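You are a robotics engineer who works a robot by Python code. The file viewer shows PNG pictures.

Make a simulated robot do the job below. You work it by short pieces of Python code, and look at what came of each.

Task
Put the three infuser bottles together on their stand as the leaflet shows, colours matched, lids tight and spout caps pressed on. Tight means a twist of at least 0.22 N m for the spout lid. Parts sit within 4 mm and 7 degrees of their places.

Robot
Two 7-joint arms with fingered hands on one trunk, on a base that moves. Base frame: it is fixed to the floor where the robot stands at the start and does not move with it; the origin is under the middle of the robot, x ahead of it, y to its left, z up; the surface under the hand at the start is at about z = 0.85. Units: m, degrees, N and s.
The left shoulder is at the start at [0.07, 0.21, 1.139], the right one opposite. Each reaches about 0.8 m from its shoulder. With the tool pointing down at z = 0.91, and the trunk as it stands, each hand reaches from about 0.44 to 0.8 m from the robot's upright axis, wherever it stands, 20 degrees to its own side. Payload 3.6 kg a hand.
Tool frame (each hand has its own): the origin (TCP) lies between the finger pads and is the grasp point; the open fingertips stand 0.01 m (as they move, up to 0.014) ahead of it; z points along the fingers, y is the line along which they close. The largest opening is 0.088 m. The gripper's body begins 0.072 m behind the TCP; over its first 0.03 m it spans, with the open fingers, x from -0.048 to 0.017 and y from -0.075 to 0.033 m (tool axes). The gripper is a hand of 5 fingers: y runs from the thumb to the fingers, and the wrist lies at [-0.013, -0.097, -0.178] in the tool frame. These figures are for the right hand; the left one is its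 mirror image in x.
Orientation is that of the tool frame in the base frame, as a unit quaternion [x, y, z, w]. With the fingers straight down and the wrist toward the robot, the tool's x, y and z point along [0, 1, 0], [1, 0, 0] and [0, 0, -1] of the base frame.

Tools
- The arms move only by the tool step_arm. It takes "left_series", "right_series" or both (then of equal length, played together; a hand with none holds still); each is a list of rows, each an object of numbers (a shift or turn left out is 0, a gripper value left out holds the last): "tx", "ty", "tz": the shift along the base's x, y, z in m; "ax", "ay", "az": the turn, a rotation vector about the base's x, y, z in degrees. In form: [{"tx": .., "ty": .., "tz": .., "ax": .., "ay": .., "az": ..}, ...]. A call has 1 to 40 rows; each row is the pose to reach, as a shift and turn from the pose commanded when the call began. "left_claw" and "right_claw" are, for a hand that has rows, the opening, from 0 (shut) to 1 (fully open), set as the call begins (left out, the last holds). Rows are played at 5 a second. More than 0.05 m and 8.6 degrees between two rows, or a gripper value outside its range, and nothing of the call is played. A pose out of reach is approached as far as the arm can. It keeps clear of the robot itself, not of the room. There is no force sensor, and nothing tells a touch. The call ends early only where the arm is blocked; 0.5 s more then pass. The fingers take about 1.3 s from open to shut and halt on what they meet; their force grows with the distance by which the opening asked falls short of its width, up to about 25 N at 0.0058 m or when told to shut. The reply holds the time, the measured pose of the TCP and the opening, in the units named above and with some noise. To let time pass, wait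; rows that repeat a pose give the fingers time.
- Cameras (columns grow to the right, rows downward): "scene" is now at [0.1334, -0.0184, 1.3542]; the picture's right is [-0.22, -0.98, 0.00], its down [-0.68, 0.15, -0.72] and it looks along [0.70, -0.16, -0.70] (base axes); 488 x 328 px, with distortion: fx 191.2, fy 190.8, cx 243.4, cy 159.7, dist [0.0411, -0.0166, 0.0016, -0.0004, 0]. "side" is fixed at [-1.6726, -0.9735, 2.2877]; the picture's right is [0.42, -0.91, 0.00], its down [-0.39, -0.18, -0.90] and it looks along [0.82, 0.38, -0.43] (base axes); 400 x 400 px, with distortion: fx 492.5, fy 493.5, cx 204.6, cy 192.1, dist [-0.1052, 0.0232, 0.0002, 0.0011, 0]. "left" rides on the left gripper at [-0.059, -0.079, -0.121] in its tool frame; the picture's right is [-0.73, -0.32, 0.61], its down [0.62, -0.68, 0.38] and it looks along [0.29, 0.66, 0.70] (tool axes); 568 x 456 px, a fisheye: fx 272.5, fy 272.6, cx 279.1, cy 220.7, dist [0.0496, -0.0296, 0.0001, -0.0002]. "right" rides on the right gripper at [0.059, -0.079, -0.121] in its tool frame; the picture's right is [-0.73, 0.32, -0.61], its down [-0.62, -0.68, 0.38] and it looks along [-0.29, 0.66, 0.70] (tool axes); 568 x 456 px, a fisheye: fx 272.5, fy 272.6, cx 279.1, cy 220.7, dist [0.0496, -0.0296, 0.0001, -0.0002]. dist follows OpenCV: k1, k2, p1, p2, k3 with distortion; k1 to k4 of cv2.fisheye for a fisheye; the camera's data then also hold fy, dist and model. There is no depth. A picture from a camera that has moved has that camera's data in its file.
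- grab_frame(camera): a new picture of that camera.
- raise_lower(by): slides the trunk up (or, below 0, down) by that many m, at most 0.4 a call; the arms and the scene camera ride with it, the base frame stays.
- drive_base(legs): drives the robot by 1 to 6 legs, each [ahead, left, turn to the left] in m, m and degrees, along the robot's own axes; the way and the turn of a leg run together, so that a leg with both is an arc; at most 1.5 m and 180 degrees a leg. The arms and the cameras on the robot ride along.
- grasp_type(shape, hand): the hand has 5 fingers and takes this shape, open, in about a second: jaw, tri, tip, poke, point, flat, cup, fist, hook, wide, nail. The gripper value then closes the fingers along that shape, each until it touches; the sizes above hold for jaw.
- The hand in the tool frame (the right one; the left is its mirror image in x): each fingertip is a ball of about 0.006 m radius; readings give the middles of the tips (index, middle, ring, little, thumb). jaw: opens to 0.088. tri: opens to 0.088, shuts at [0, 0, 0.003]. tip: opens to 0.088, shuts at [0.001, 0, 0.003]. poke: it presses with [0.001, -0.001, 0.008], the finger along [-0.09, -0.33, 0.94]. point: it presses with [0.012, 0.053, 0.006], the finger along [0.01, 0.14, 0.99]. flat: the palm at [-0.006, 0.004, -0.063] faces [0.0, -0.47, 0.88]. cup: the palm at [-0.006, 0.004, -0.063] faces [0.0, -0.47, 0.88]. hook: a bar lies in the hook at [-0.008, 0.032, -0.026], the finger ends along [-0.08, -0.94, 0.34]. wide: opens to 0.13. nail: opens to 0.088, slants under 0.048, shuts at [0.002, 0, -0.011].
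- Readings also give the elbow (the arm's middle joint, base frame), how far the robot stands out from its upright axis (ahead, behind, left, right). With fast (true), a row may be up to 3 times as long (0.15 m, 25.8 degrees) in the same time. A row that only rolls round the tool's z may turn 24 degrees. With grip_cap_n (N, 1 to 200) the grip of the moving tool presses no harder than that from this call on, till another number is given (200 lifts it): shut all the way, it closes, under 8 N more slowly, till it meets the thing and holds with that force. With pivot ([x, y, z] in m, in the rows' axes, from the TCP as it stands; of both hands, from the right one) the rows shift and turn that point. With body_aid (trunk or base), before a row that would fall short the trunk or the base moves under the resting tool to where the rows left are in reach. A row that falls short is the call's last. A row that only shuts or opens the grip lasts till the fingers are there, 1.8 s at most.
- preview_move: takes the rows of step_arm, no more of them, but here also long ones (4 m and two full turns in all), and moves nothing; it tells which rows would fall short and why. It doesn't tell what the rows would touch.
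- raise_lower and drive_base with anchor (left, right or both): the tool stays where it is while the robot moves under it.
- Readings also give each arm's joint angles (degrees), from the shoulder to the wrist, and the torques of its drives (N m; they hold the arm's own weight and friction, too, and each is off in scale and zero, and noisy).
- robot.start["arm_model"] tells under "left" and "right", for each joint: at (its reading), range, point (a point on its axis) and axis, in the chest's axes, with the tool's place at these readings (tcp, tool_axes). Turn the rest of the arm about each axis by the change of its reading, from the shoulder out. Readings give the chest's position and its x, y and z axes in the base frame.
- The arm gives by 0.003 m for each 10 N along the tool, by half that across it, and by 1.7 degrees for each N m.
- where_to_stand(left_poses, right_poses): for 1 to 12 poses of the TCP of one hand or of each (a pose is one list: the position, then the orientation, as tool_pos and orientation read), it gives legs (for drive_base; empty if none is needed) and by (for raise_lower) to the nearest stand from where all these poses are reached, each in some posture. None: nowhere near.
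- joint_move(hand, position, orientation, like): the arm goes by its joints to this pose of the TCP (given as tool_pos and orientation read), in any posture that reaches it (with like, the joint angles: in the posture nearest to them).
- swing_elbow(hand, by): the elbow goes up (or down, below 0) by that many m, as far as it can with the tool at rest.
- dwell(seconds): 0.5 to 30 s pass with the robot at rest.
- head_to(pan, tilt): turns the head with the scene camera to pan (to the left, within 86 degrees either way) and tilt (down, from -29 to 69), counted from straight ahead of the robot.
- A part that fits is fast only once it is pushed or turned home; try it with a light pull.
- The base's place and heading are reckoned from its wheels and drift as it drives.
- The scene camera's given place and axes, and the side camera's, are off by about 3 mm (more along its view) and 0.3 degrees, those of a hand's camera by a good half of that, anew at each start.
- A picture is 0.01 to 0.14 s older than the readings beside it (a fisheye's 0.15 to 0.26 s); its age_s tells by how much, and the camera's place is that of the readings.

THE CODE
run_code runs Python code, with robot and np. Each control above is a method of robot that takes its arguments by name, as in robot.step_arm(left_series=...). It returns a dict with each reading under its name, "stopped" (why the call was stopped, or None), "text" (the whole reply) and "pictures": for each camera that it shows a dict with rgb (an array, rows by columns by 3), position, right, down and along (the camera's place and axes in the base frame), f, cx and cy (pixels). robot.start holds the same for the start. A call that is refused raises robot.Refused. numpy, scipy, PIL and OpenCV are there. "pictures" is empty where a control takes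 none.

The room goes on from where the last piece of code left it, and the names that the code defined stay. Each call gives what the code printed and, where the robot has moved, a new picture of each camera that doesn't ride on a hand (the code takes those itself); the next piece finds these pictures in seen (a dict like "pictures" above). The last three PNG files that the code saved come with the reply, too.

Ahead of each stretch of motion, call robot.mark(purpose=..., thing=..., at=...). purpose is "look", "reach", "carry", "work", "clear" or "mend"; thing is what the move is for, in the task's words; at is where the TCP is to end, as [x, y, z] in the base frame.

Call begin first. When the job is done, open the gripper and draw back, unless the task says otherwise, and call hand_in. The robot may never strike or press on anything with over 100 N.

Request:
begin()

```text
The code runs in /workdir/runs/start0.
time_s: 0.0
left_tool_pos: [0.4708, 0.1841, 1.0852]
left_orientation: [0.707, 0.707, 0.0, -0.001]
left_width: 0.0878
left_shape: jaw
left_fingertips: [[-0.0047, 0.0499, 0.0024], [0.0087, 0.0507, 0.0025], [0.023, 0.0498, -0.0006], [0.0368, 0.0484, -0.0164], [-0.0002, -0.0497, 0.0009]]
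left_joint angles: [119.2, 57.8, -97.7, 125.6, 78.2, -80.9, 69.1]
left_joint torques: [8.68, -1.76, 5.81, -2.49, -0.43, 0.18, -0.03]
left_elbow: [0.2363, 0.455, 1.228]
right_tool_pos: [0.5073, -0.3007, 1.1377]
right_orientation: [0.707, 0.707, -0.001, 0.0]
right_width: 0.0876
right_shape: jaw
right_fingertips: [[0.0057, 0.0494, 0.0026], [-0.0085, 0.05, 0.0032], [-0.0228, 0.0493, -0.0003], [-0.0364, 0.0478, -0.0157], [0.0, -0.05, 0.0008]]
right_joint angles: [122.8, 67.7, -96.2, 109.2, 85.1, -80.9, 42.0]
right_joint torques: [8.2, -4.59, 5.79, -0.9, -0.27, 0.28, -0.03]
right_elbow: [0.1935, -0.4817, 1.2128]
trunk travel left (down, up): [-0.675, 0.265]
robot x, y, heading: [0.0004, -0.0028, 0.1]
stands out: [0.571, 0.267, 0.519, 0.551]
chest position: [0.0019, -0.0006, 1.1386]
chest axes: [[1.0, 0.0, -0.0024], [0.0, 1.0, 0.0003], [0.0024, -0.0003, 1.0]]
head pan, tilt: [-12.7, 43.9]
at 0 s; pictures: scene, side
```

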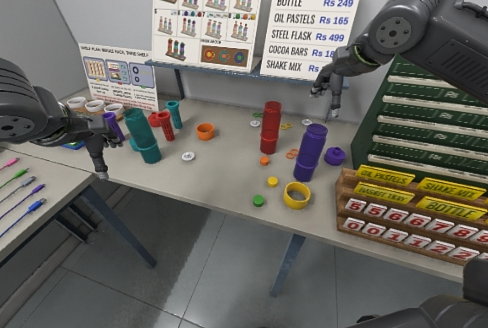

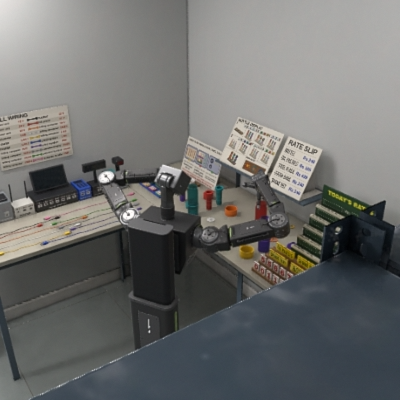

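```python
from PIL import Image
import cv2, json
print(robot.start.keys())
def save(p,name,s=2,box=None):
    im=Image.fromarray(p['rgb'] if isinstance(p,dict) else p)
    if box: im=im.crop(box)
    im=im.resize((int(im.width*s),int(im.height*s)),Image.LANCZOS); im.save(name)
def grab(c):
    r=robot.grab_frame(camera=c)
    return r['pictures'][c]
S0=grab('scene');L0=grab('left');R0=grab('right')
print({k:v for k,v in S0.items() if k!='rgb'})
print({k:v for k,v in L0.items() if k!='rgb'})
save(S0,'s.png',3);save(L0,'l.png',2);save(R0,'r.png',2)
print(robot.start['arm_model'])
```

```text
dict_keys(['stopped', 'text', 'time_s', 'left_tool_pos', 'left_orientation', 'left_width', 'left_shape', 'left_fingertips', 'left_joint angles', 'left_joint torques', 'left_elbow', 'right_tool_pos', 'right_orientation', 'right_width', 'right_shape', 'right_fingertips', 'right_joint angles', 'right_joint torques', 'right_elbow', 'trunk travel left (down, up)', 'robot x, y, heading', 'stands out', 'chest position', 'chest axes', 'head pan, tilt', 'pictures', 'arm_model'])
{'position': array([ 0.1334, -0.0184,  1.3542]), 'right': array([-2.191e-01, -9.757e-01,  2.000e-04]), 'down': array([-0.6785,  0.1522, -0.7186]), 'along': array([ 0.7011, -0.1576, -0.6954]), 'f': 191.2, 'cx': 243.4, 'cy': 159.7, 'fy': 190.8, 'dist': array([ 0.0411, -0.0166,  0.0016, -0.0004,  0.    ]), 'model': 'radial', 'age_s': 0.045}
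{'position': array([0.39  , 0.1254, 1.2045]), 'right': array([-0.3226, -0.7266, -0.6066]), 'down': array([-0.6819,  0.6228, -0.3834]), 'along': array([ 0.6565,  0.29  , -0.6964]), 'f': 272.5, 'cx': 279.1, 'cy': 220.7, 'fy': 272.6, 'dist': array([ 0.0496, -0.0296,  0.0001, -0.0002]), 'model': 'fisheye', 'age_s': 0.194}
{'left': {'at': [119.23, 57.78, -97.65, 125.63, 78.16, -80.92, 69.08], 'range': [[-66.0, 170.0], [-23.0, 147.0], [-147.0, 147.0], [2.0, 144.0], [-164.0, 164.0], [-81.0, 81.0], [-172.0, 172.0]], 'point': [[0.0673, 0.1427, 0.0003], [0.0673, 0.2106, 0.0002], [0.11, 0.2885, 0.0243], [0.233, 0.4548, 0.089], [0.2926, 0.3799, 0.1084], [0.3671, 0.1973, 0.1258], [0.4004, 0.1973, 0.082]], 'axis': [[0.0, -1.0, 0.0003], [-0.4905, 0.0003, 0.8715], [-0.4646, -0.8461, -0.2612], [0.3879, 0.0707, -0.919], [-0.3764, 0.9223, -0.0879], [-0.7438, -0.3574, -0.5648], [-0.6048, 0.0002, 0.7964]], 'slides': [False, False, False, False, False, False, False], 'tcp': [0.4646, 0.1846, -0.0517], 'tool_axes': [[-0.0001, 1.0, -0.0004], [1.0, 0.0001, 0.0038], [0.0038, -0.0004, -1.0]]}, 'right': {'at': [122.79, 67.68, -96.22, 109.17, 85.07, -80.93, 41.98], 'range': [[-66.0, 170.0], [-23.0, 147.0], [-147.0, 147.0], [2.0, 144.0], [-164.0, 164.0], [-81.0, 81.0], [-172.0, 172.0]], 'point': [[0.0673, -0.142, 0.0004], [0.0673, -0.2099, 0.0004], [0.0966, -0.2951, 0.0194], [0.1893, -0.4827, 0.0757], [0.2693, -0.443, 0.1149], [0.404, -0.3122, 0.178], [0.4373, -0.3122, 0.1342]], 'axis': [[0.0, -1.0, 0.0003], [0.5436, -0.0003, -0.8394], [0.3188, -0.925, 0.2067], [-0.4562, 0.0414, 0.8889], [0.6801, 0.6605, 0.3182], [0.5326, -0.7433, 0.4047], [0.6048, -0.0003, -0.7964]], 'slides': [False, False, False, False, False, False, False], 'tcp': [0.5016, -0.2996, 0.0005], 'tool_axes': [[0.0001, 1.0, -0.0002], [1.0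, -0.0001, 0.0038], [0.0038, -0.0002, -1.0]]}}
at 0 s; pictures: s.png, l.png, r.png
```

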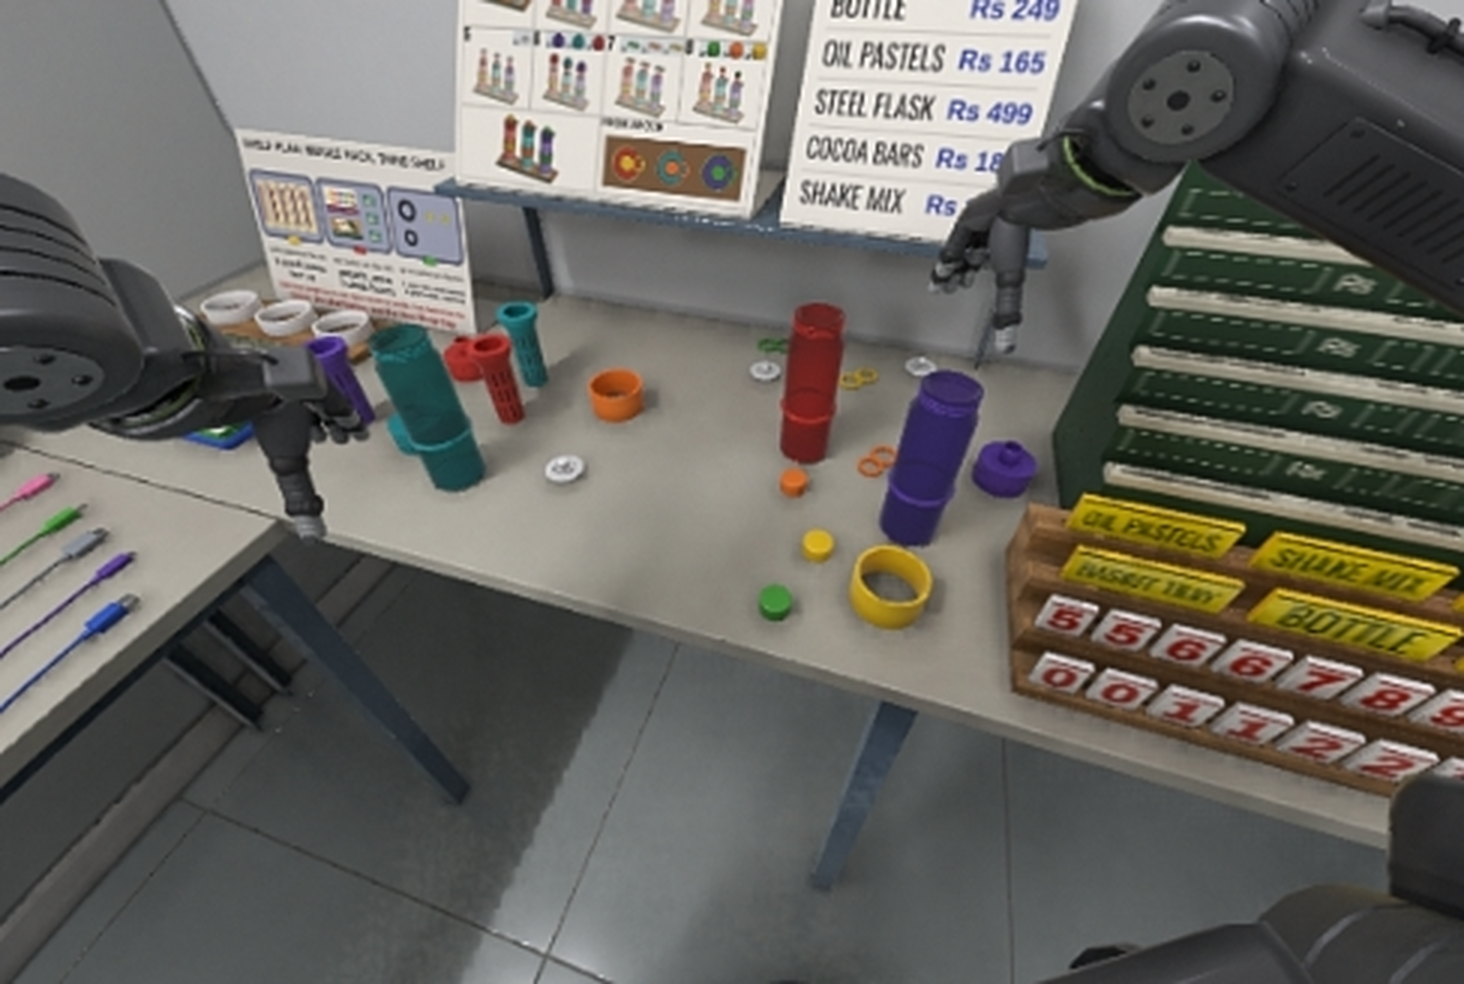

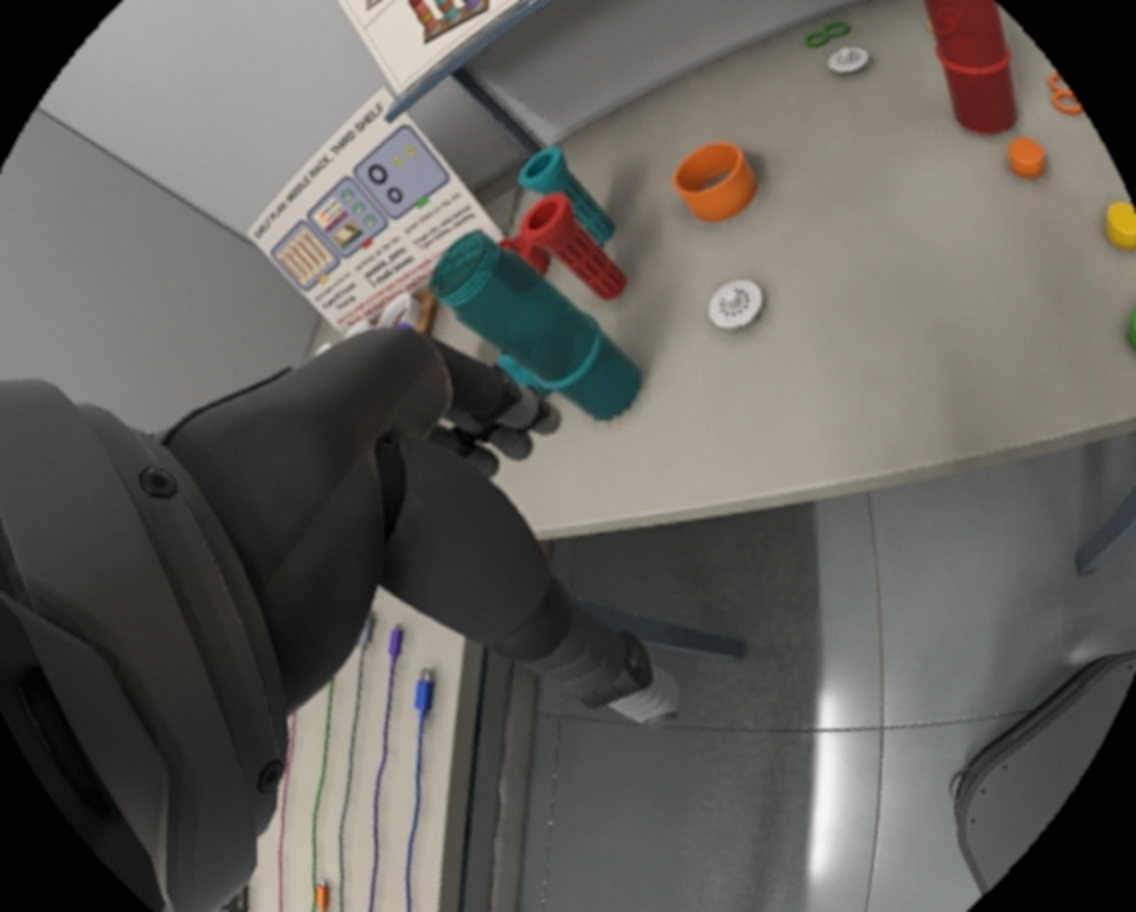

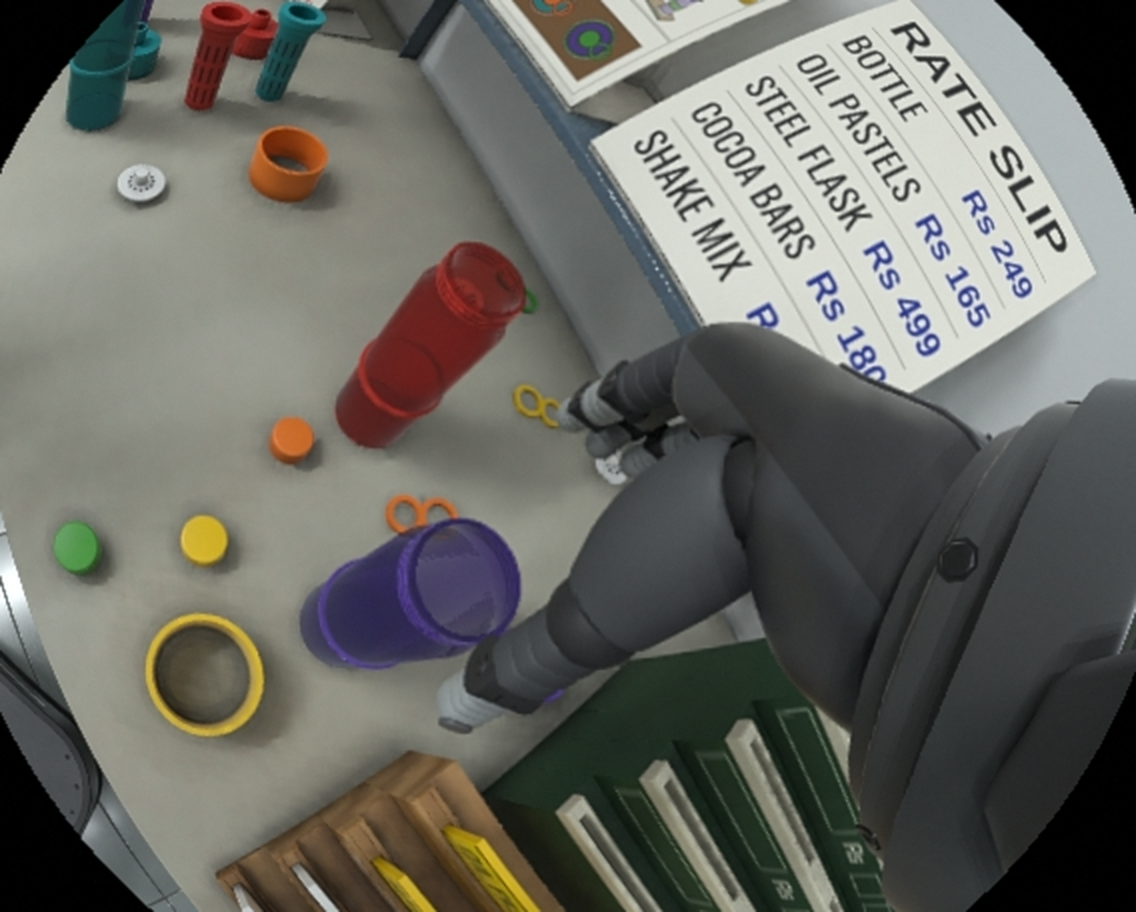

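```python
robot.mark(purpose="look",thing="leaflet",at=[0.4708,0.1841,1.0852])
r=robot.head_to(pan=5,tilt=20)
S1=grab('scene')
save(S1,'s.png',3)
sd=grab('side'); save(sd,'side.png',6,(130,100,330,300))
print(r['text'])
```

```text
time_s: 1.3
left_tool_pos: [0.471, 0.1839, 1.0856]
left_orientation: [0.707, 0.707, 0.0, -0.001]
left_width: 0.0878
left_shape: jaw
left_fingertips: [[-0.0047, 0.0499, 0.0024], [0.0087, 0.0507, 0.0025], [0.023, 0.0498, -0.0006], [0.0368, 0.0484, -0.0164], [-0.0002, -0.0497, 0.0009]]
left_joint angles: [119.3, 57.7, -97.6, 125.5, 78.3, -81.0, 69.0]
left_joint torques: [8.27, -1.65, 5.69, -2.86, -0.42, 0.16, -0.02]
left_elbow: [0.2363, 0.455, 1.228]
right_tool_pos: [0.5075, -0.3009, 1.1379]
right_orientation: [0.707, 0.707, -0.001, 0.0]
right_width: 0.0876
right_shape: jaw
right_fingertips: [[0.0057, 0.0494, 0.0026], [-0.0085, 0.05, 0.0032], [-0.0228, 0.0493, -0.0003], [-0.0364, 0.0478, -0.0157], [0.0, -0.05, 0.0008]]
right_joint angles: [122.8, 67.6, -96.2, 109.0, 85.1, -81.0, 41.9]
right_joint torques: [8.23, -4.54, 5.8, -0.93, -0.28, 0.3, -0.03]
right_elbow: [0.1935, -0.4817, 1.2128]
trunk travel left (down, up): [-0.675, 0.265]
robot x, y, heading: [0.0004, -0.0028, 0.1]
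stands out: [0.571, 0.267, 0.518, 0.551]
chest position: [0.0019, -0.0006, 1.1386]
chest axes: [[1.0, 0.0, -0.0024], [0.0, 1.0, 0.0003], [0.0024, -0.0003, 1.0]]
head pan, tilt: [5.0, 20.1]
at 1 s; pictures: scene, side, s.png, side.png
```

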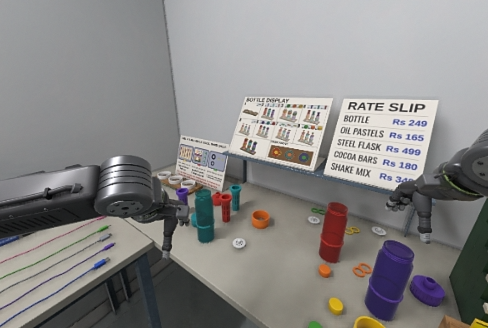

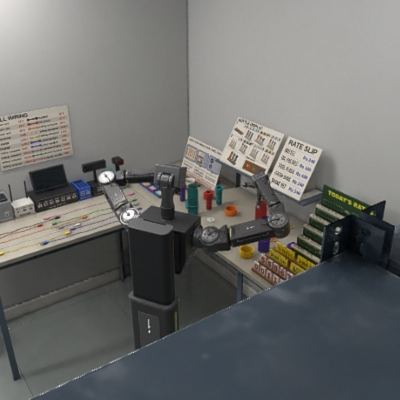

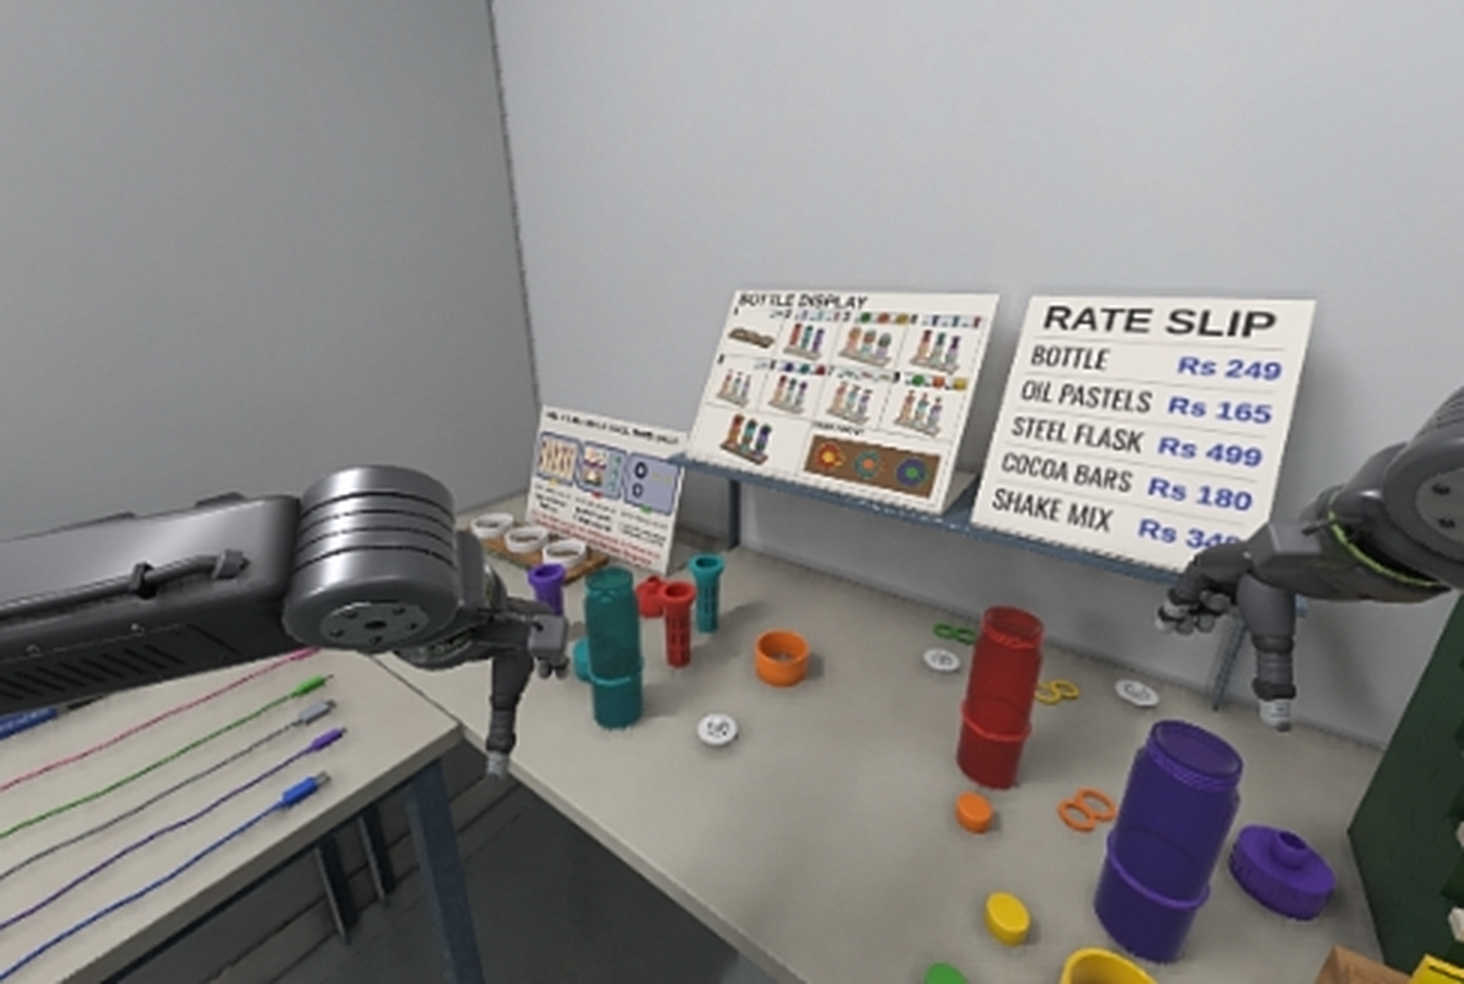

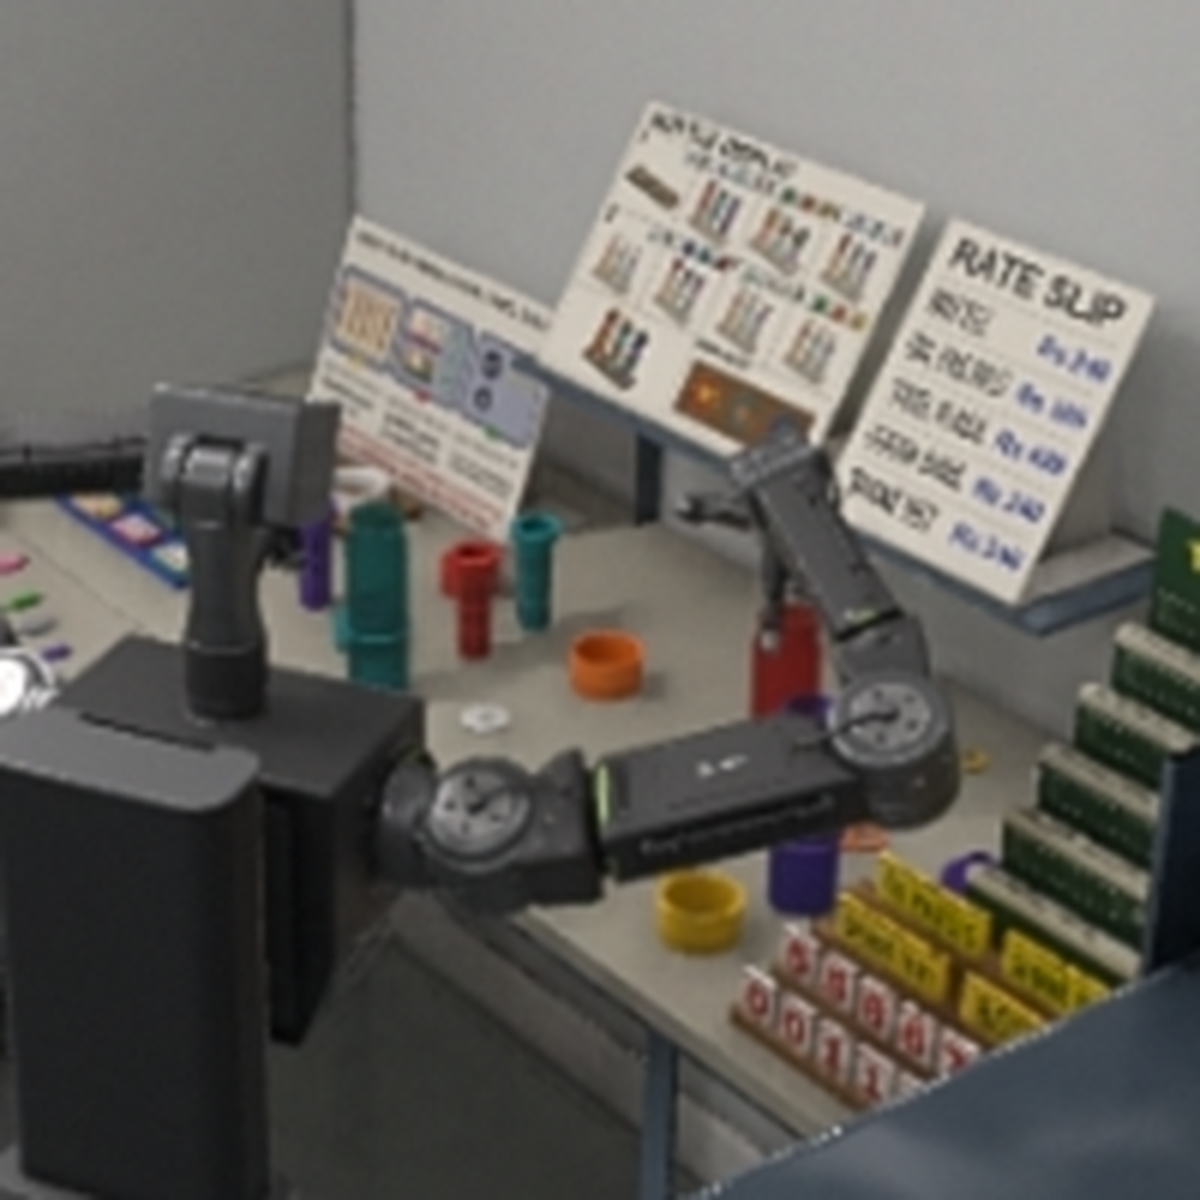

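```python
from scipy.spatial.transform import Rotation as Rot, Slerp
from PIL import ImageDraw
np.set_printoptions(precision=4,suppress=True,linewidth=160)
def K(p): return np.array([[p['f'],0,p['cx']],[0,p.get('fy',p['f']),p['cy']],[0,0,1.]])
def Rc(p):
    M=np.array([p['right'],p['down'],p['along']],float).T
    u,s,vt=np.linalg.svd(M); return u@vt
def proj(p,X):
    X=np.asarray(X,float).reshape(-1,3); c=(X-p['position'])@Rc(p)
    d=np.array(p['dist'],float)
    if p['model']=='fisheye':
        rr=np.hypot(c[:,0],c[:,1])+1e-12; th=np.arctan2(rr,c[:,2])
        td=th*(1+d[0]*th**2+d[1]*th**4+d[2]*th**6+d[3]*th**8)
        td=np.where(th>1.45,10,td)
        x=c[:,0]/rr*td; y=c[:,1]/rr*td
    else:
        z=np.maximum(c[:,2],1e-3); a=c[:,0]/z; b=c[:,1]/z; r2=a*a+b*b
        k=1+d[0]*r2+d[1]*r2**2+d[4]*r2**3
        k=np.where(r2>3.2,10,k)
        x=a*k+2*d[2]*a*b+d[3]*(r2+2*a*a); y=b*k+d[2]*(r2+2*b*b)+2*d[3]*a*b
    return np.c_[x*p['f']+p['cx'],y*p.get('fy',p['f'])+p['cy']]
def ray(p,uv):
    uv=np.asarray(uv,float).reshape(-1,2); d=np.array(p['dist'],float)
    if p['model']=='fisheye':
        x=(uv[:,0]-p['cx'])/p['f']; y=(uv[:,1]-p['cy'])/p['fy']; td=np.hypot(x,y)+1e-12; th=td.copy()
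        for i in range(30): th=td/(1+d[0]*th**2+d[1]*th**4+d[2]*th**6+d[3]*th**8)
        c=np.c_[x/td*np.sin(th),y/td*np.sin(th),np.cos(th)]
    else:
        n=cv2.undistortPointsIter(uv.reshape(-1,1,2),K(p),d,None,None,(3,50,1e-9)).reshape(-1,2)
        c=np.c_[n,np.ones(len(n))]; c/=np.linalg.norm(c,axis=1)[:,None]
    return c@Rc(p).T
def hit(p,uv,z):
    d=ray(p,uv); t=(z-p['position'][2])/d[:,2]; o=p['position']+d*t[:,None]
    return o[0] if len(o)==1 else o
def tri(obs):
    A=np.zeros((3,3));b=np.zeros(3)
    for p,uv in obs:
        d=ray(p,uv)[0]; M=np.eye(3)-np.outer(d,d); A+=M; b+=M@p['position']
    X=np.linalg.solve(A,b)
    return X,[np.round(proj(p,X)[0]-uv,1) for p,uv in obs]
def warp(p,O,U,V,w,h):
    g=np.mgrid[0:h,0:w]; X=np.array(O)+g[1][...,None]*np.array(U)+g[0][...,None]*np.array(V)
    uv=proj(p,X.reshape(-1,3)).reshape(h,w,2).astype(np.float32)
    return cv2.remap(p['rgb'],uv[...,0],uv[...,1],cv2.INTER_CUBIC)
def top(p,z,x0,x1,y0,y1,res,grid=0.1,name=None):
    w=int((y1-y0)/res);h=int((x1-x0)/res)
    im=Image.fromarray(warp(p,[x1,y1,z],[0,-res,0],[-res,0,0],w,h)); d=ImageDraw.Draw(im)
    if grid:
        for x in np.arange(np.ceil(x0/grid)*grid,x1,grid):
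            v=(x1-x)/res; d.line([0,v,w,v],fill=(0,255,255),width=1); d.text((2,v),'%.2f'%x,fill=(255,255,0))
        for y in np.arange(np.ceil(y0/grid)*grid,y1,grid):
            u=(y1-y)/res; d.line([u,0,u,h],fill=(0,255,255),width=1); d.text((u,2),'%.2f'%y,fill=(255,255,0))
    if name: im.save(name)
    return im
print('white disc',tri([(S0,(565/3-.33,467/3-.33)),(L0,(735/2-.25,303/2-.25)),(R0,(141/2-.25,183/2-.25))]))
print('ycap',tri([(S0,(818/3-.33,542/3-.33)),(R0,(204/2-.25,539/2-.25))]))
print('ocap',tri([(S0,(793/3-.33,478/3-.33)),(R0,(292/2-.25,437/2-.25)),(L0,(1027/2-.25,153/2-.25))]))
print('redtop',tri([(S0,(820/3-.33,317/3-.33)),(R0,(482/2-.25,280/2-.25))]))
print('ptop',tri([(S0,(952/3-.33,388/3-.33)),(R0,(465/2-.25,580/2-.25))]))
print('leaf BR',tri([(S0,(752/3-.33,216/3-.33)),(R0,(572/2-.25,106/2-.25))]))
print('leaf BL',tri([(S0,(455/3-.33,182/3-.33)),(L0,(396/2-.25,93/2-.25))]))
top(S0,0.85,0.2,1.3,-0.7,0.9,0.001,name='t.png')
```

```text
white disc (array([0.7015, 0.0716, 0.8634]), [array([-0.8, -0.6]), array([ 0.2, -0.5]), array([-0.4,  2. ])])
ycap (array([ 0.513 , -0.2001,  0.8634]), [array([-0.6, -0.4]), array([0.3, 1.7])])
ocap (array([ 0.615 , -0.2033,  0.8672]), [array([-0.3, -0.6]), array([-0.4,  2. ]), array([-0.4,  0.2])])
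redtop (array([ 0.6818, -0.2396,  1.0457]), [array([-0.7, -1.2]), array([-1.1,  3.5])])
ptop (array([ 0.5296, -0.3198,  1.0383]), [array([-0.5, -0.1]), array([0.6, 1.4])])
leaf BR (array([ 0.819 , -0.1972,  1.1102]), [array([-0.1, -1.7]), array([-2.5,  2.6])])
leaf BL (array([1.0237, 0.1597, 1.1058]), [array([-1.1, -0.9]), array([ 2.1, -0.1])])
at 1 s; pictures: t.png
```

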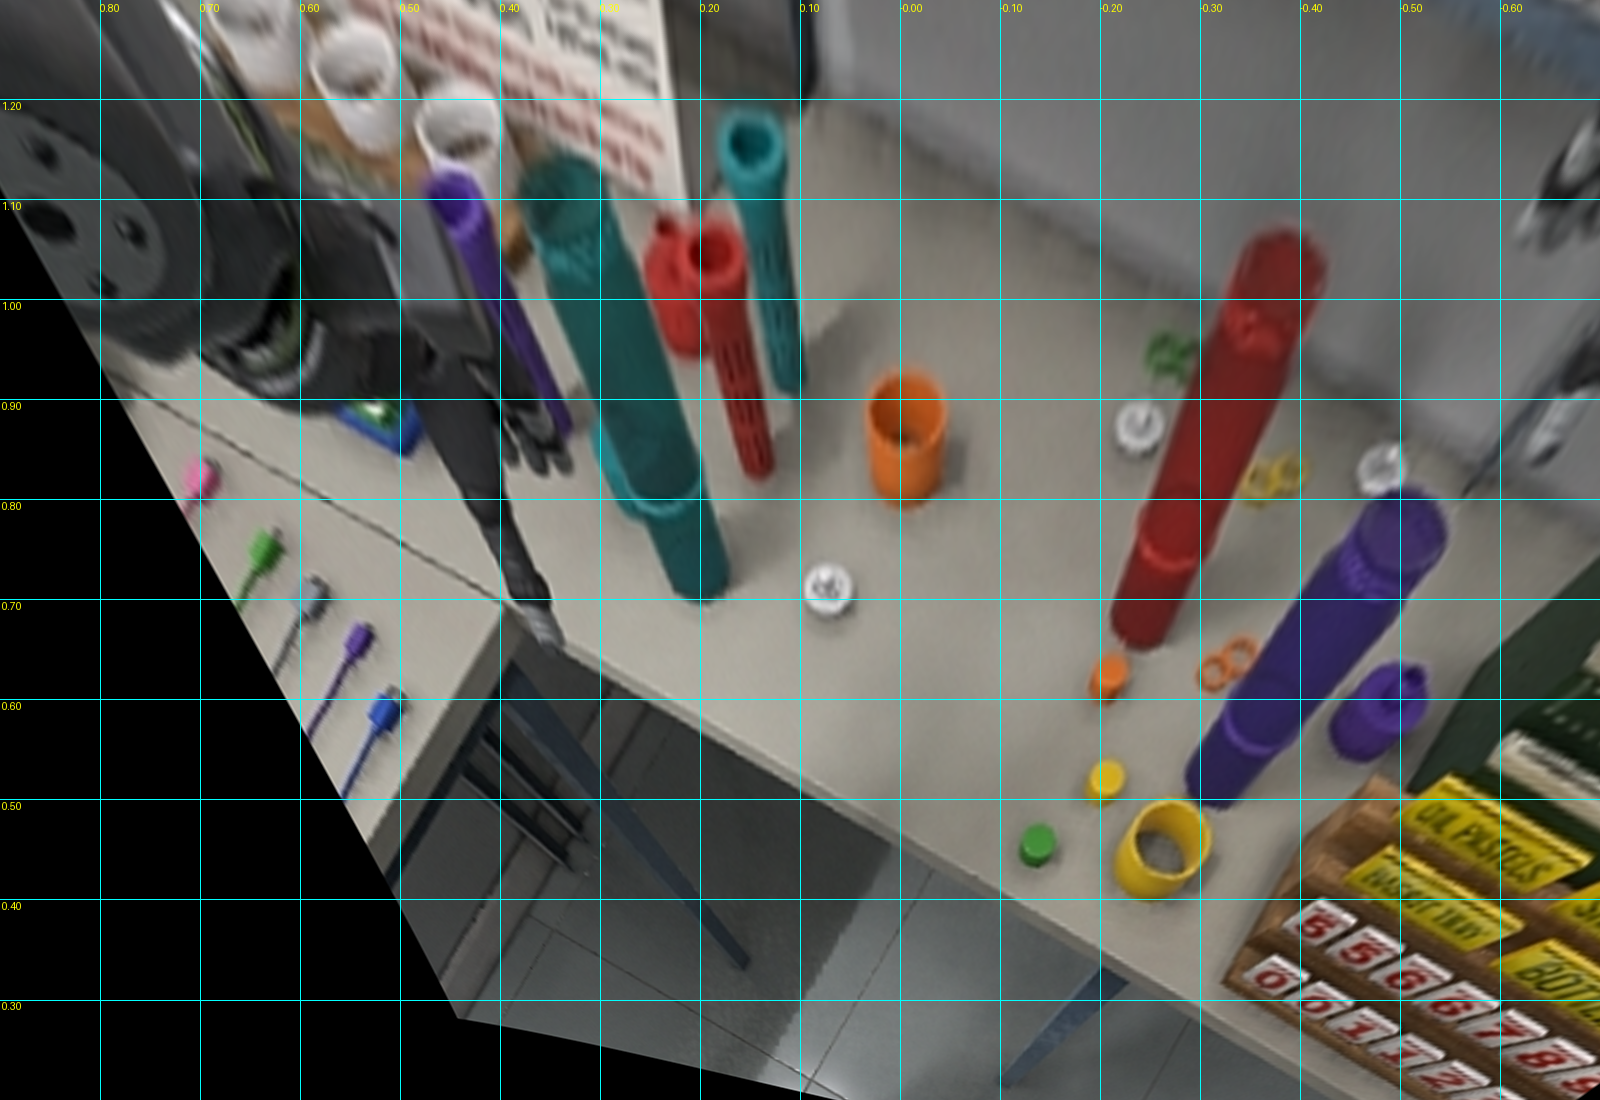

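```python
import time
ST={'r':r}
CMD={}
def sync(r,hands=('left','right')):
    for h in hands: CMD[h]=[np.array(r[h+'_tool_pos'],float),Rot.from_quat(r[h+'_orientation'])]
sync(r)
R_DOWN=Rot.from_matrix(np.array([[0,1,0],[1,0,0],[0,0,-1.]]).T)
def rz(a): return Rot.from_euler('z',a,degrees=True)
def ry(a): return Rot.from_euler('y',a,degrees=True)
def rx(a): return Rot.from_euler('x',a,degrees=True)
def ori(yaw=0,pitch=0,roll=0):
    # yaw about base z; pitch>0 swings the fingers forward (up); roll about the forward axis
    return rz(yaw)*rx(roll)*ry(-pitch)*R_DOWN
CAMT={'left':dict(p=np.array([-0.059,-0.079,-0.121])),'right':dict(p=np.array([0.059,-0.079,-0.121]))}
for h,P in (('left',L0),('right',R0)):
    Rt=Rot.from_quat(robot.start[h+'_orientation']).as_matrix()
    CAMT[h]['R']=Rt.T@Rc(P); CAMT[h]['p2']=Rt.T@(P['position']-np.array(robot.start[h+'_tool_pos']))
    print(CAMT[h])
def vcam(h,p,R):
    P=dict(L0 if h=='left' else R0); M=R.as_matrix()@CAMT[h]['R']
    P['position']=np.array(p)+R.apply(CAMT[h]['p']); P['right'],P['down'],P['along']=M.T
    return P
def rows_of(h,poses):
    p0,R0_=CMD[h]; out=[]
    for p,R in poses:
        d=np.array(p)-p0; a=np.degrees((R*R0_.inv()).as_rotvec())
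        out.append(dict(tx=float(d[0]),ty=float(d[1]),tz=float(d[2]),ax=float(a[0]),ay=float(a[1]),az=float(a[2])))
    return out
def prev(h,poses):
    r=robot.preview_move(**{h+'_series':rows_of(h,poses)}); return r['text']
BL=np.array([1.0237,0.1597,1.1058]);BR=np.array([0.819,-0.1972,1.1102])
# top corners: on plane through BL-BR leaning back
for uv in [(737/3,290/3),(998/3,294/3)]:
    print(tri([(S1,uv),(sd,(130+650/6,100+100/6) if uv[0]<300 else (130+925/6,100+205/6))]))
```

```text
{'p': array([-0.059, -0.079, -0.121]), 'R': array([[-0.7275,  0.6223,  0.289 ],
       [-0.3217, -0.6814,  0.6574],
       [ 0.6061,  0.3853,  0.6959]]), 'p2': array([-0.0585, -0.081 , -0.1193])}
{'p': array([ 0.059, -0.079, -0.121]), 'R': array([[-0.7272, -0.6229, -0.2884],
       [ 0.323 , -0.6813,  0.6569],
       [-0.6057,  0.3846,  0.6966]]), 'p2': array([ 0.0605, -0.0795, -0.1204])}
(array([1.1728, 0.0899, 1.36  ]), [array([-0.8, -0.9]), array([0.6, 0.7])])
(array([ 0.9662, -0.2696,  1.3605]), [array([-0.4, -0.9]), array([0.2, 0.6])])
at 1 s; pictures: none, as the robot has not moved
```

```python
TL=np.array([1.1728,0.0899,1.36]);TR=np.array([0.9662,-0.2696,1.3605])
for p,R in [([0.80,0.14,1.30],ori(-25,35)),([0.83,0.14,1.28],ori(-30,35)),([0.85,0.14,1.28],ori(-30,45)),([0.82,0.12,1.28],ori(-35,30))]:
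    v=vcam('left',p,R); print(v['position'],proj(v,[TL,TR,BR,BL]).round().tolist())
    print(prev('left',[(p,R)]))
```

```text
[0.6535 0.1432 1.3538] [[233.0, 187.0], [405.0, 35.0], [544.0, 166.0], [325.0, 329.0]]
left hand would fall short: row 1 (row 1: the arm is stretched; short by 0.025 m and 3.0 degrees; the last pose is in reach with the trunk moved by 0.1 m; with body_aid the robot looks for a place from which the rows are in reach)
left fingertips at the last pose, as now bent (base frame): [[0.833, 0.118, 1.327], [0.84, 0.131, 1.326], [0.844, 0.144, 1.329], [0.84, 0.16, 1.341], [0.761, 0.157, 1.271]]
[0.6844 0.156  1.3338] [[214.0, 189.0], [392.0, 30.0], [540.0, 154.0], [317.0, 339.0]]
left hand would fall short: row 1 (row 1: the arm is stretched; short by 0.055 m and 6.0 degrees; no clear posture reaches the last pose from here; it does with the base 0.1 m ahead and 0.0 to the left; with body_aid the robot looks for a place from which the rows are in reach)
left fingertips at the last pose, as now bent (base frame): [[0.861, 0.115, 1.307], [0.869, 0.127, 1.306], [0.875, 0.14, 1.309], [0.872, 0.157, 1.321], [0.793, 0.161, 1.251]]
[0.698  0.1596 1.3097] [[238.0, 209.0], [418.0, 51.0], [572.0, 170.0], [334.0, 370.0]]
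left hand would fall short: row 1 (row 1: the arm is stretched; short by 0.054 m and 7.0 degrees; no clear posture reaches the last pose from here; it does with the base 0.1 m ahead and 0.0 to the left; with body_aid the robot looks for a place from which the rows are in reach)
left fingertips at the last pose, as now bent (base frame): [[0.876, 0.118, 1.313], [0.885, 0.129, 1.313], [0.89, 0.143, 1.316], [0.885, 0.16, 1.325], [0.818, 0.158, 1.244]]
[0.6806 0.1456 1.3453] [[182.0, 201.0], [357.0, 36.0], [505.0, 156.0], [292.0, 345.0]]
left hand would fall short: row 1 (row 1: the arm is stretched; short by 0.066 m and 7.0 degrees; no clear posture reaches the last pose from here; it does with the base 0.1 m ahead and 0.0 to the left and the trunk moved by 0.15; with body_aid the robot looks for a place from which the rows are in reach)
left fingertips at the last pose, as now bent (base frame): [[0.85, 0.091, 1.303], [0.86, 0.102, 1.303], [0.866, 0.114, 1.305], [0.866, 0.131, 1.318], [0.783, 0.145, 1.254]]
at 1 s; pictures: scene, side
```

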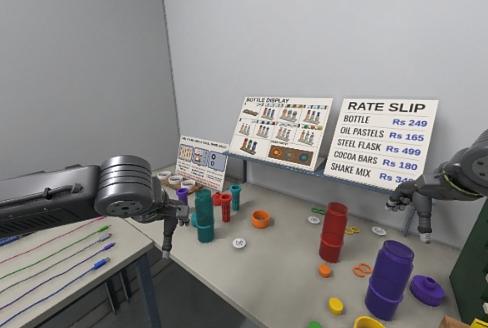

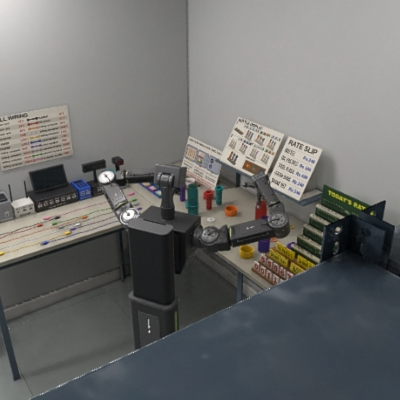

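```python
from scipy.optimize import least_squares
AM=robot.start['arm_model']
def fk(h,q,full=False):
    m=AM[h]; R=np.eye(3); t=np.zeros(3); pts=[]
    for i in range(7):
        a=np.array(m['axis'][i]); a=a/np.linalg.norm(a); p=np.array(m['point'][i])
        pts.append(R@p+t)
        Ri=cv2.Rodrigues(a*np.radians(q[i]-m['at'][i]))[0]
        t=t+R@(p-Ri@p); R=R@Ri
    P=R@np.array(m['tcp'])+t; M=R@np.array(m['tool_axes']).T
    return (P,M,np.array(pts)) if full else (P,M)
def chest(r): return np.array(r['chest position']),np.array(r['chest axes']).T
def mkchest(x,y,hd,z=1.1386): return np.array([x,y,z]),rz(hd).as_matrix()@np.array([[1,0,0.0024],[0,1,0],[-0.0024,0,1]])
def ik(h,p,R,ch,q0,reg=0.0002,marg=2):
    c,C=ch; pl=C.T@(np.array(p)-c); Ml=C.T@R.as_matrix(); rg=np.array(AM[h]['range'])
    lo,hi=rg[:,0]+marg,rg[:,1]-marg
    q0=np.clip(np.array(q0,float),lo+1e-3,hi-1e-3)
    def f(q):
        P,M=fk(h,q); return np.r_[(P-pl)*10,cv2.Rodrigues(M@Ml.T)[0].ravel()*2,(q-q0)*reg]
    s=least_squares(f,q0,bounds=(lo,hi),xtol=1e-5,ftol=1e-7,max_nfev=60)
    e=f(s.x); return s.x,np.linalg.norm(e[:3])/10,np.degrees(np.linalg.norm(e[3:6])/2)
for h in ('left','right'):
    P,M,pts=fk(h,r[h+'_joint angles'],True); c,C=chest(r); print(C@P+c,r[h+'_tool_pos']); print(pts@C.T+c)
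UU=np.array([np.cos(np.radians(-29.5)),np.sin(np.radians(-29.5)),0]);VV=np.array([-UU[1],UU[0],0])
def uv(X): X=np.array(X); return np.array([X[:2]@UU[:2],X[:2]@VV[:2]]+list(X[2:]))
for a,b in [((230,301),(494,521)),((284,312),(527,535)),((342,322),(564,548))]:
    for z in (0.88,0.9):
        X=hit(S0,np.array(a)/3,z); print(z,X,uv(X),hit(S1,np.array(b)/3,z))
save(S1,'a.png',10,(140,130,250,230)); save(S0,'b.png',10,(40,70,170,160))
```

```text
[0.4665 0.1839 1.0866] [0.471, 0.1839, 1.0856]
[[0.0692 0.1421 1.1388]
 [0.0692 0.21   1.1387]
 [0.112  0.2878 1.1628]
 [0.2353 0.4539 1.2276]
 [0.2949 0.3791 1.247 ]
 [0.3696 0.1965 1.2644]
 [0.4027 0.1965 1.2205]]
[ 0.5039 -0.3005  1.1382] [0.5075, -0.3009, 1.1379]
[[ 0.0692 -0.1426  1.1388]
 [ 0.0692 -0.2105  1.1388]
 [ 0.0986 -0.2957  1.1577]
 [ 0.1917 -0.4831  1.2139]
 [ 0.2718 -0.4436  1.253 ]
 [ 0.4068 -0.313   1.316 ]
 [ 0.44   -0.3131  1.2721]]
0.88 [1.2248 0.6072 0.88  ] [0.767  1.1316 0.88  ] [1.2277 0.6098 0.88  ]
0.9 [1.1787 0.5808 0.9   ] [0.7399 1.086  0.9   ] [1.1853 0.5863 0.9   ]
0.88 [1.1643 0.5079 0.88  ] [0.7632 1.0153 0.88  ] [1.1665 0.5111 0.88  ]
0.9 [1.1208 0.4857 0.9   ] [0.7363 0.9746 0.9   ] [1.1266 0.4914 0.9   ]
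0.88 [1.1091 0.4082 0.88  ] [0.7644 0.9014 0.88  ] [1.1162 0.4159 0.88  ]
0.9 [1.068  0.3902 0.9   ] [0.7374 0.8655 0.9   ] [1.0782 0.3999 0.9   ]
at 1 s; pictures: a.png, b.png
```

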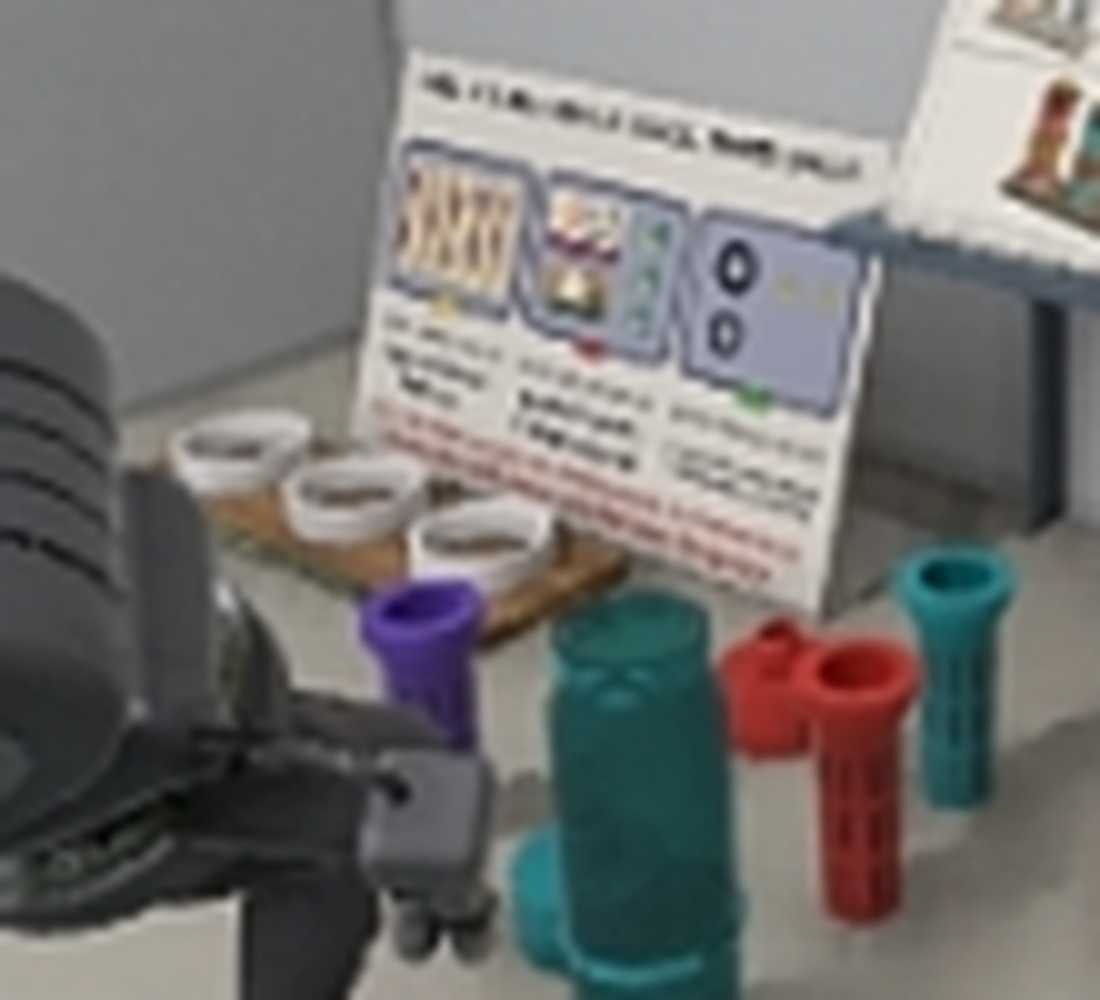

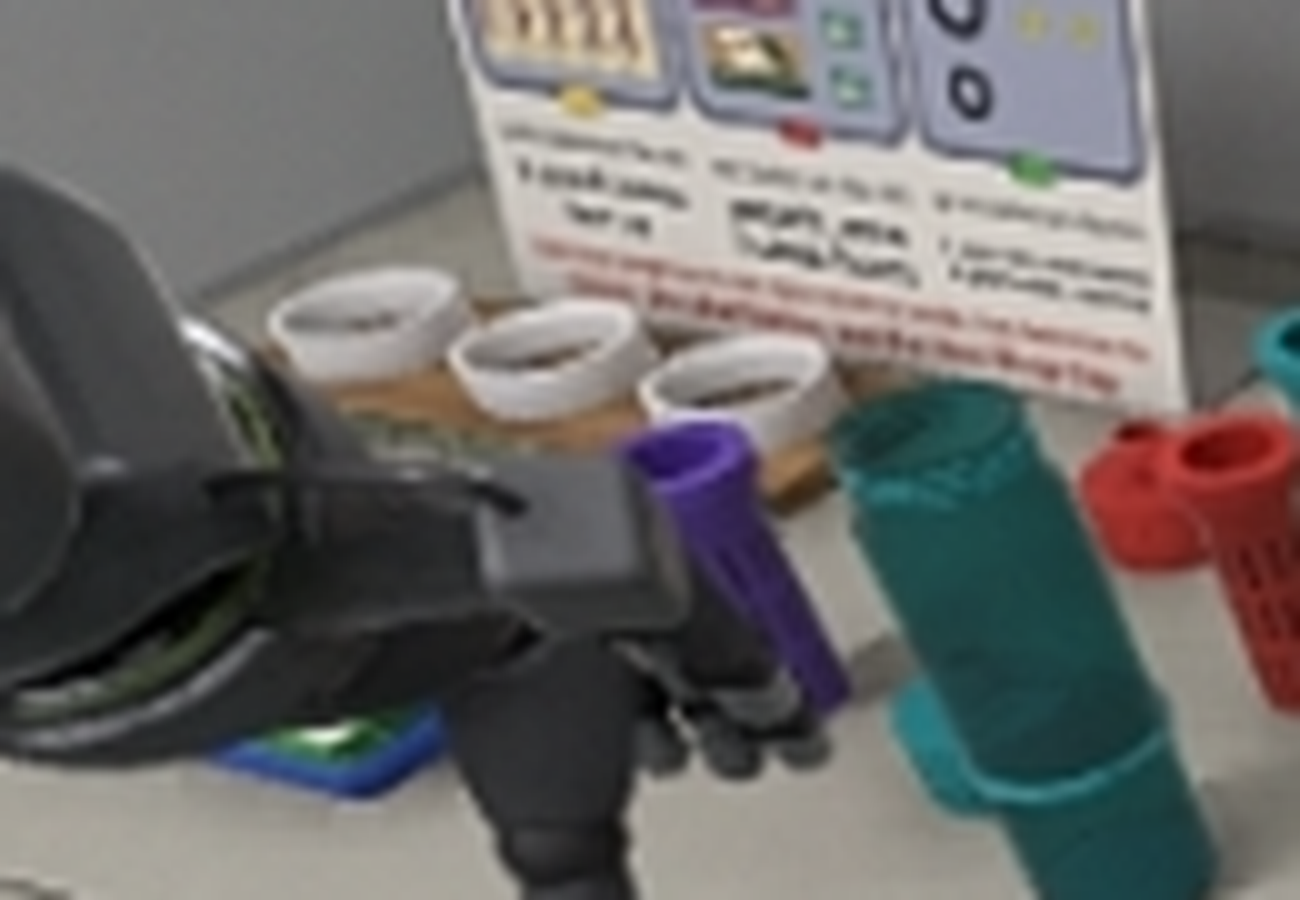

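```python
def brief(r):
    print('t',r['time_s'],'stopped',r['stopped'],'base',r['robot x, y, heading'],'chest',r['chest position'])
    for h in ('left','right'):
        print(' ',h,r[h+'_tool_pos'],r[h+'_orientation'],'w',r[h+'_width'],r[h+'_shape'],'q',r[h+'_joint angles'])
    ST['r']=r
robot.mark(purpose="look",thing="leaflet and stand",at=[0.71,0.39,1.235])
r=robot.raise_lower(by=0.15); brief(r)
r=robot.drive_base(legs=[[0.24,0.21,0]]); brief(r); sync(r)
print(r['text'])
for p,R in [([0.89,0.10,1.30],ori(-30,35)),([0.88,0.10,1.30],ori(-35,30)),([0.90,0.12,1.30],ori(-45,30))]:
    v=vcam('left',p,R); print(v['position'],proj(v,[TL,TR,BR,BL]).round().tolist())
    print(prev('left',[(p,R)]))
S2=grab('scene'); L2=grab('left'); R2=grab('right'); save(S2,'s.png',3); save(L2,'l.png',2); save(R2,'r.png',2)
```

```text
t 3.8 stopped None base [0.0004, -0.0028, 0.1] chest [0.0037, -0.0016, 1.2889]
  left [0.4691, 0.1833, 1.2347] [0.707, 0.707, 0.0, -0.001] w 0.0878 jaw q [119.0, 57.8, -97.6, 125.8, 78.0, -81.0, 69.2]
  right [0.5063, -0.3005, 1.2861] [0.707, 0.707, -0.001, 0.0] w 0.0876 jaw q [122.4, 67.7, -96.0, 109.3, 84.9, -80.9, 42.0]
t 6.4 stopped None base [0.2413, 0.2135, 0.3] chest [0.2446, 0.2136, 1.2907]
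  left [0.7119, 0.4011, 1.2343] [0.705, 0.709, -0.001, -0.001] w 0.0878 jaw q [119.0, 57.8, -97.6, 125.6, 78.0, -80.9, 69.1]
  right [0.7504, -0.0833, 1.2861] [0.704, 0.71, -0.002, -0.001] w 0.0876 jaw q [122.4, 67.7, -95.9, 109.2, 85.0, -81.0, 42.0]
time_s: 6.4
left_tool_pos: [0.7119, 0.4011, 1.2343]
left_orientation: [0.705, 0.709, -0.001, -0.001]
left_width: 0.0878
left_shape: jaw
left_fingertips: [[-0.0047, 0.0499, 0.0024], [0.0087, 0.0507, 0.0025], [0.023, 0.0498, -0.0006], [0.0368, 0.0484, -0.0164], [-0.0002, -0.0497, 0.0009]]
left_joint angles: [119.0, 57.8, -97.6, 125.6, 78.0, -80.9, 69.1]
left_joint torques: [8.95, -1.61, 5.68, -2.28, -0.41, 0.08, -0.01]
left_elbow: [0.4743, 0.6696, 1.3783]
right_tool_pos: [0.7504, -0.0833, 1.2861]
right_orientation: [0.704, 0.71, -0.002, -0.001]
right_width: 0.0876
right_shape: jaw
right_fingertips: [[0.0057, 0.0494, 0.0026], [-0.0085, 0.05, 0.0032], [-0.0228, 0.0493, -0.0003], [-0.0364, 0.0478, -0.0157], [0.0, -0.05, 0.0008]]
right_joint angles: [122.4, 67.7, -95.9, 109.2, 85.0, -81.0, 42.0]
right_joint torques: [8.88, -3.83, 6.03, -0.75, -0.29, 0.24, 0.02]
right_elbow: [0.4376, -0.2703, 1.3634]
trunk travel left (down, up): [-0.826, 0.114]
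robot x, y, heading: [0.2413, 0.2135, 0.3]
stands out: [0.572, 0.267, 0.519, 0.55]
chest position: [0.2446, 0.2136, 1.2907]
chest axes: [[1.0, 0.0063, -0.0034], [-0.0063, 1.0, -0.0005], [0.0034, 0.0005, 1.0]]
head pan, tilt: [5.0, 20.1]
[0.7444 0.116  1.3538] [[207.0, 211.0], [413.0, 28.0], [578.0, 180.0], [325.0, 387.0]]
every row is in reach
left fingertips at the last pose, as now bent (base frame): [[0.92, 0.074, 1.327], [0.928, 0.086, 1.327], [0.934, 0.099, 1.33], [0.931, 0.115, 1.342], [0.852, 0.119, 1.271]]
[0.7406 0.1256 1.3653] [[185.0, 215.0], [384.0, 30.0], [545.0, 171.0], [313.0, 379.0]]
every row is in reach
left fingertips at the last pose, as now bent (base frame): [[0.909, 0.07, 1.324], [0.919, 0.081, 1.323], [0.925, 0.093, 1.326], [0.925, 0.109, 1.339], [0.842, 0.124, 1.275]]
[0.7671 0.1694 1.3653] [[173.0, 228.0], [365.0, 44.0], [524.0, 161.0], [324.0, 390.0]]
every row is in reach
left fingertips at the last pose, as now bent (base frame): [[0.924, 0.085, 1.324], [0.935, 0.094, 1.323], [0.944, 0.105, 1.326], [0.946, 0.121, 1.339], [0.866, 0.149, 1.275]]
at 6 s; pictures: scene, side, s.png, l.png, r.png
```

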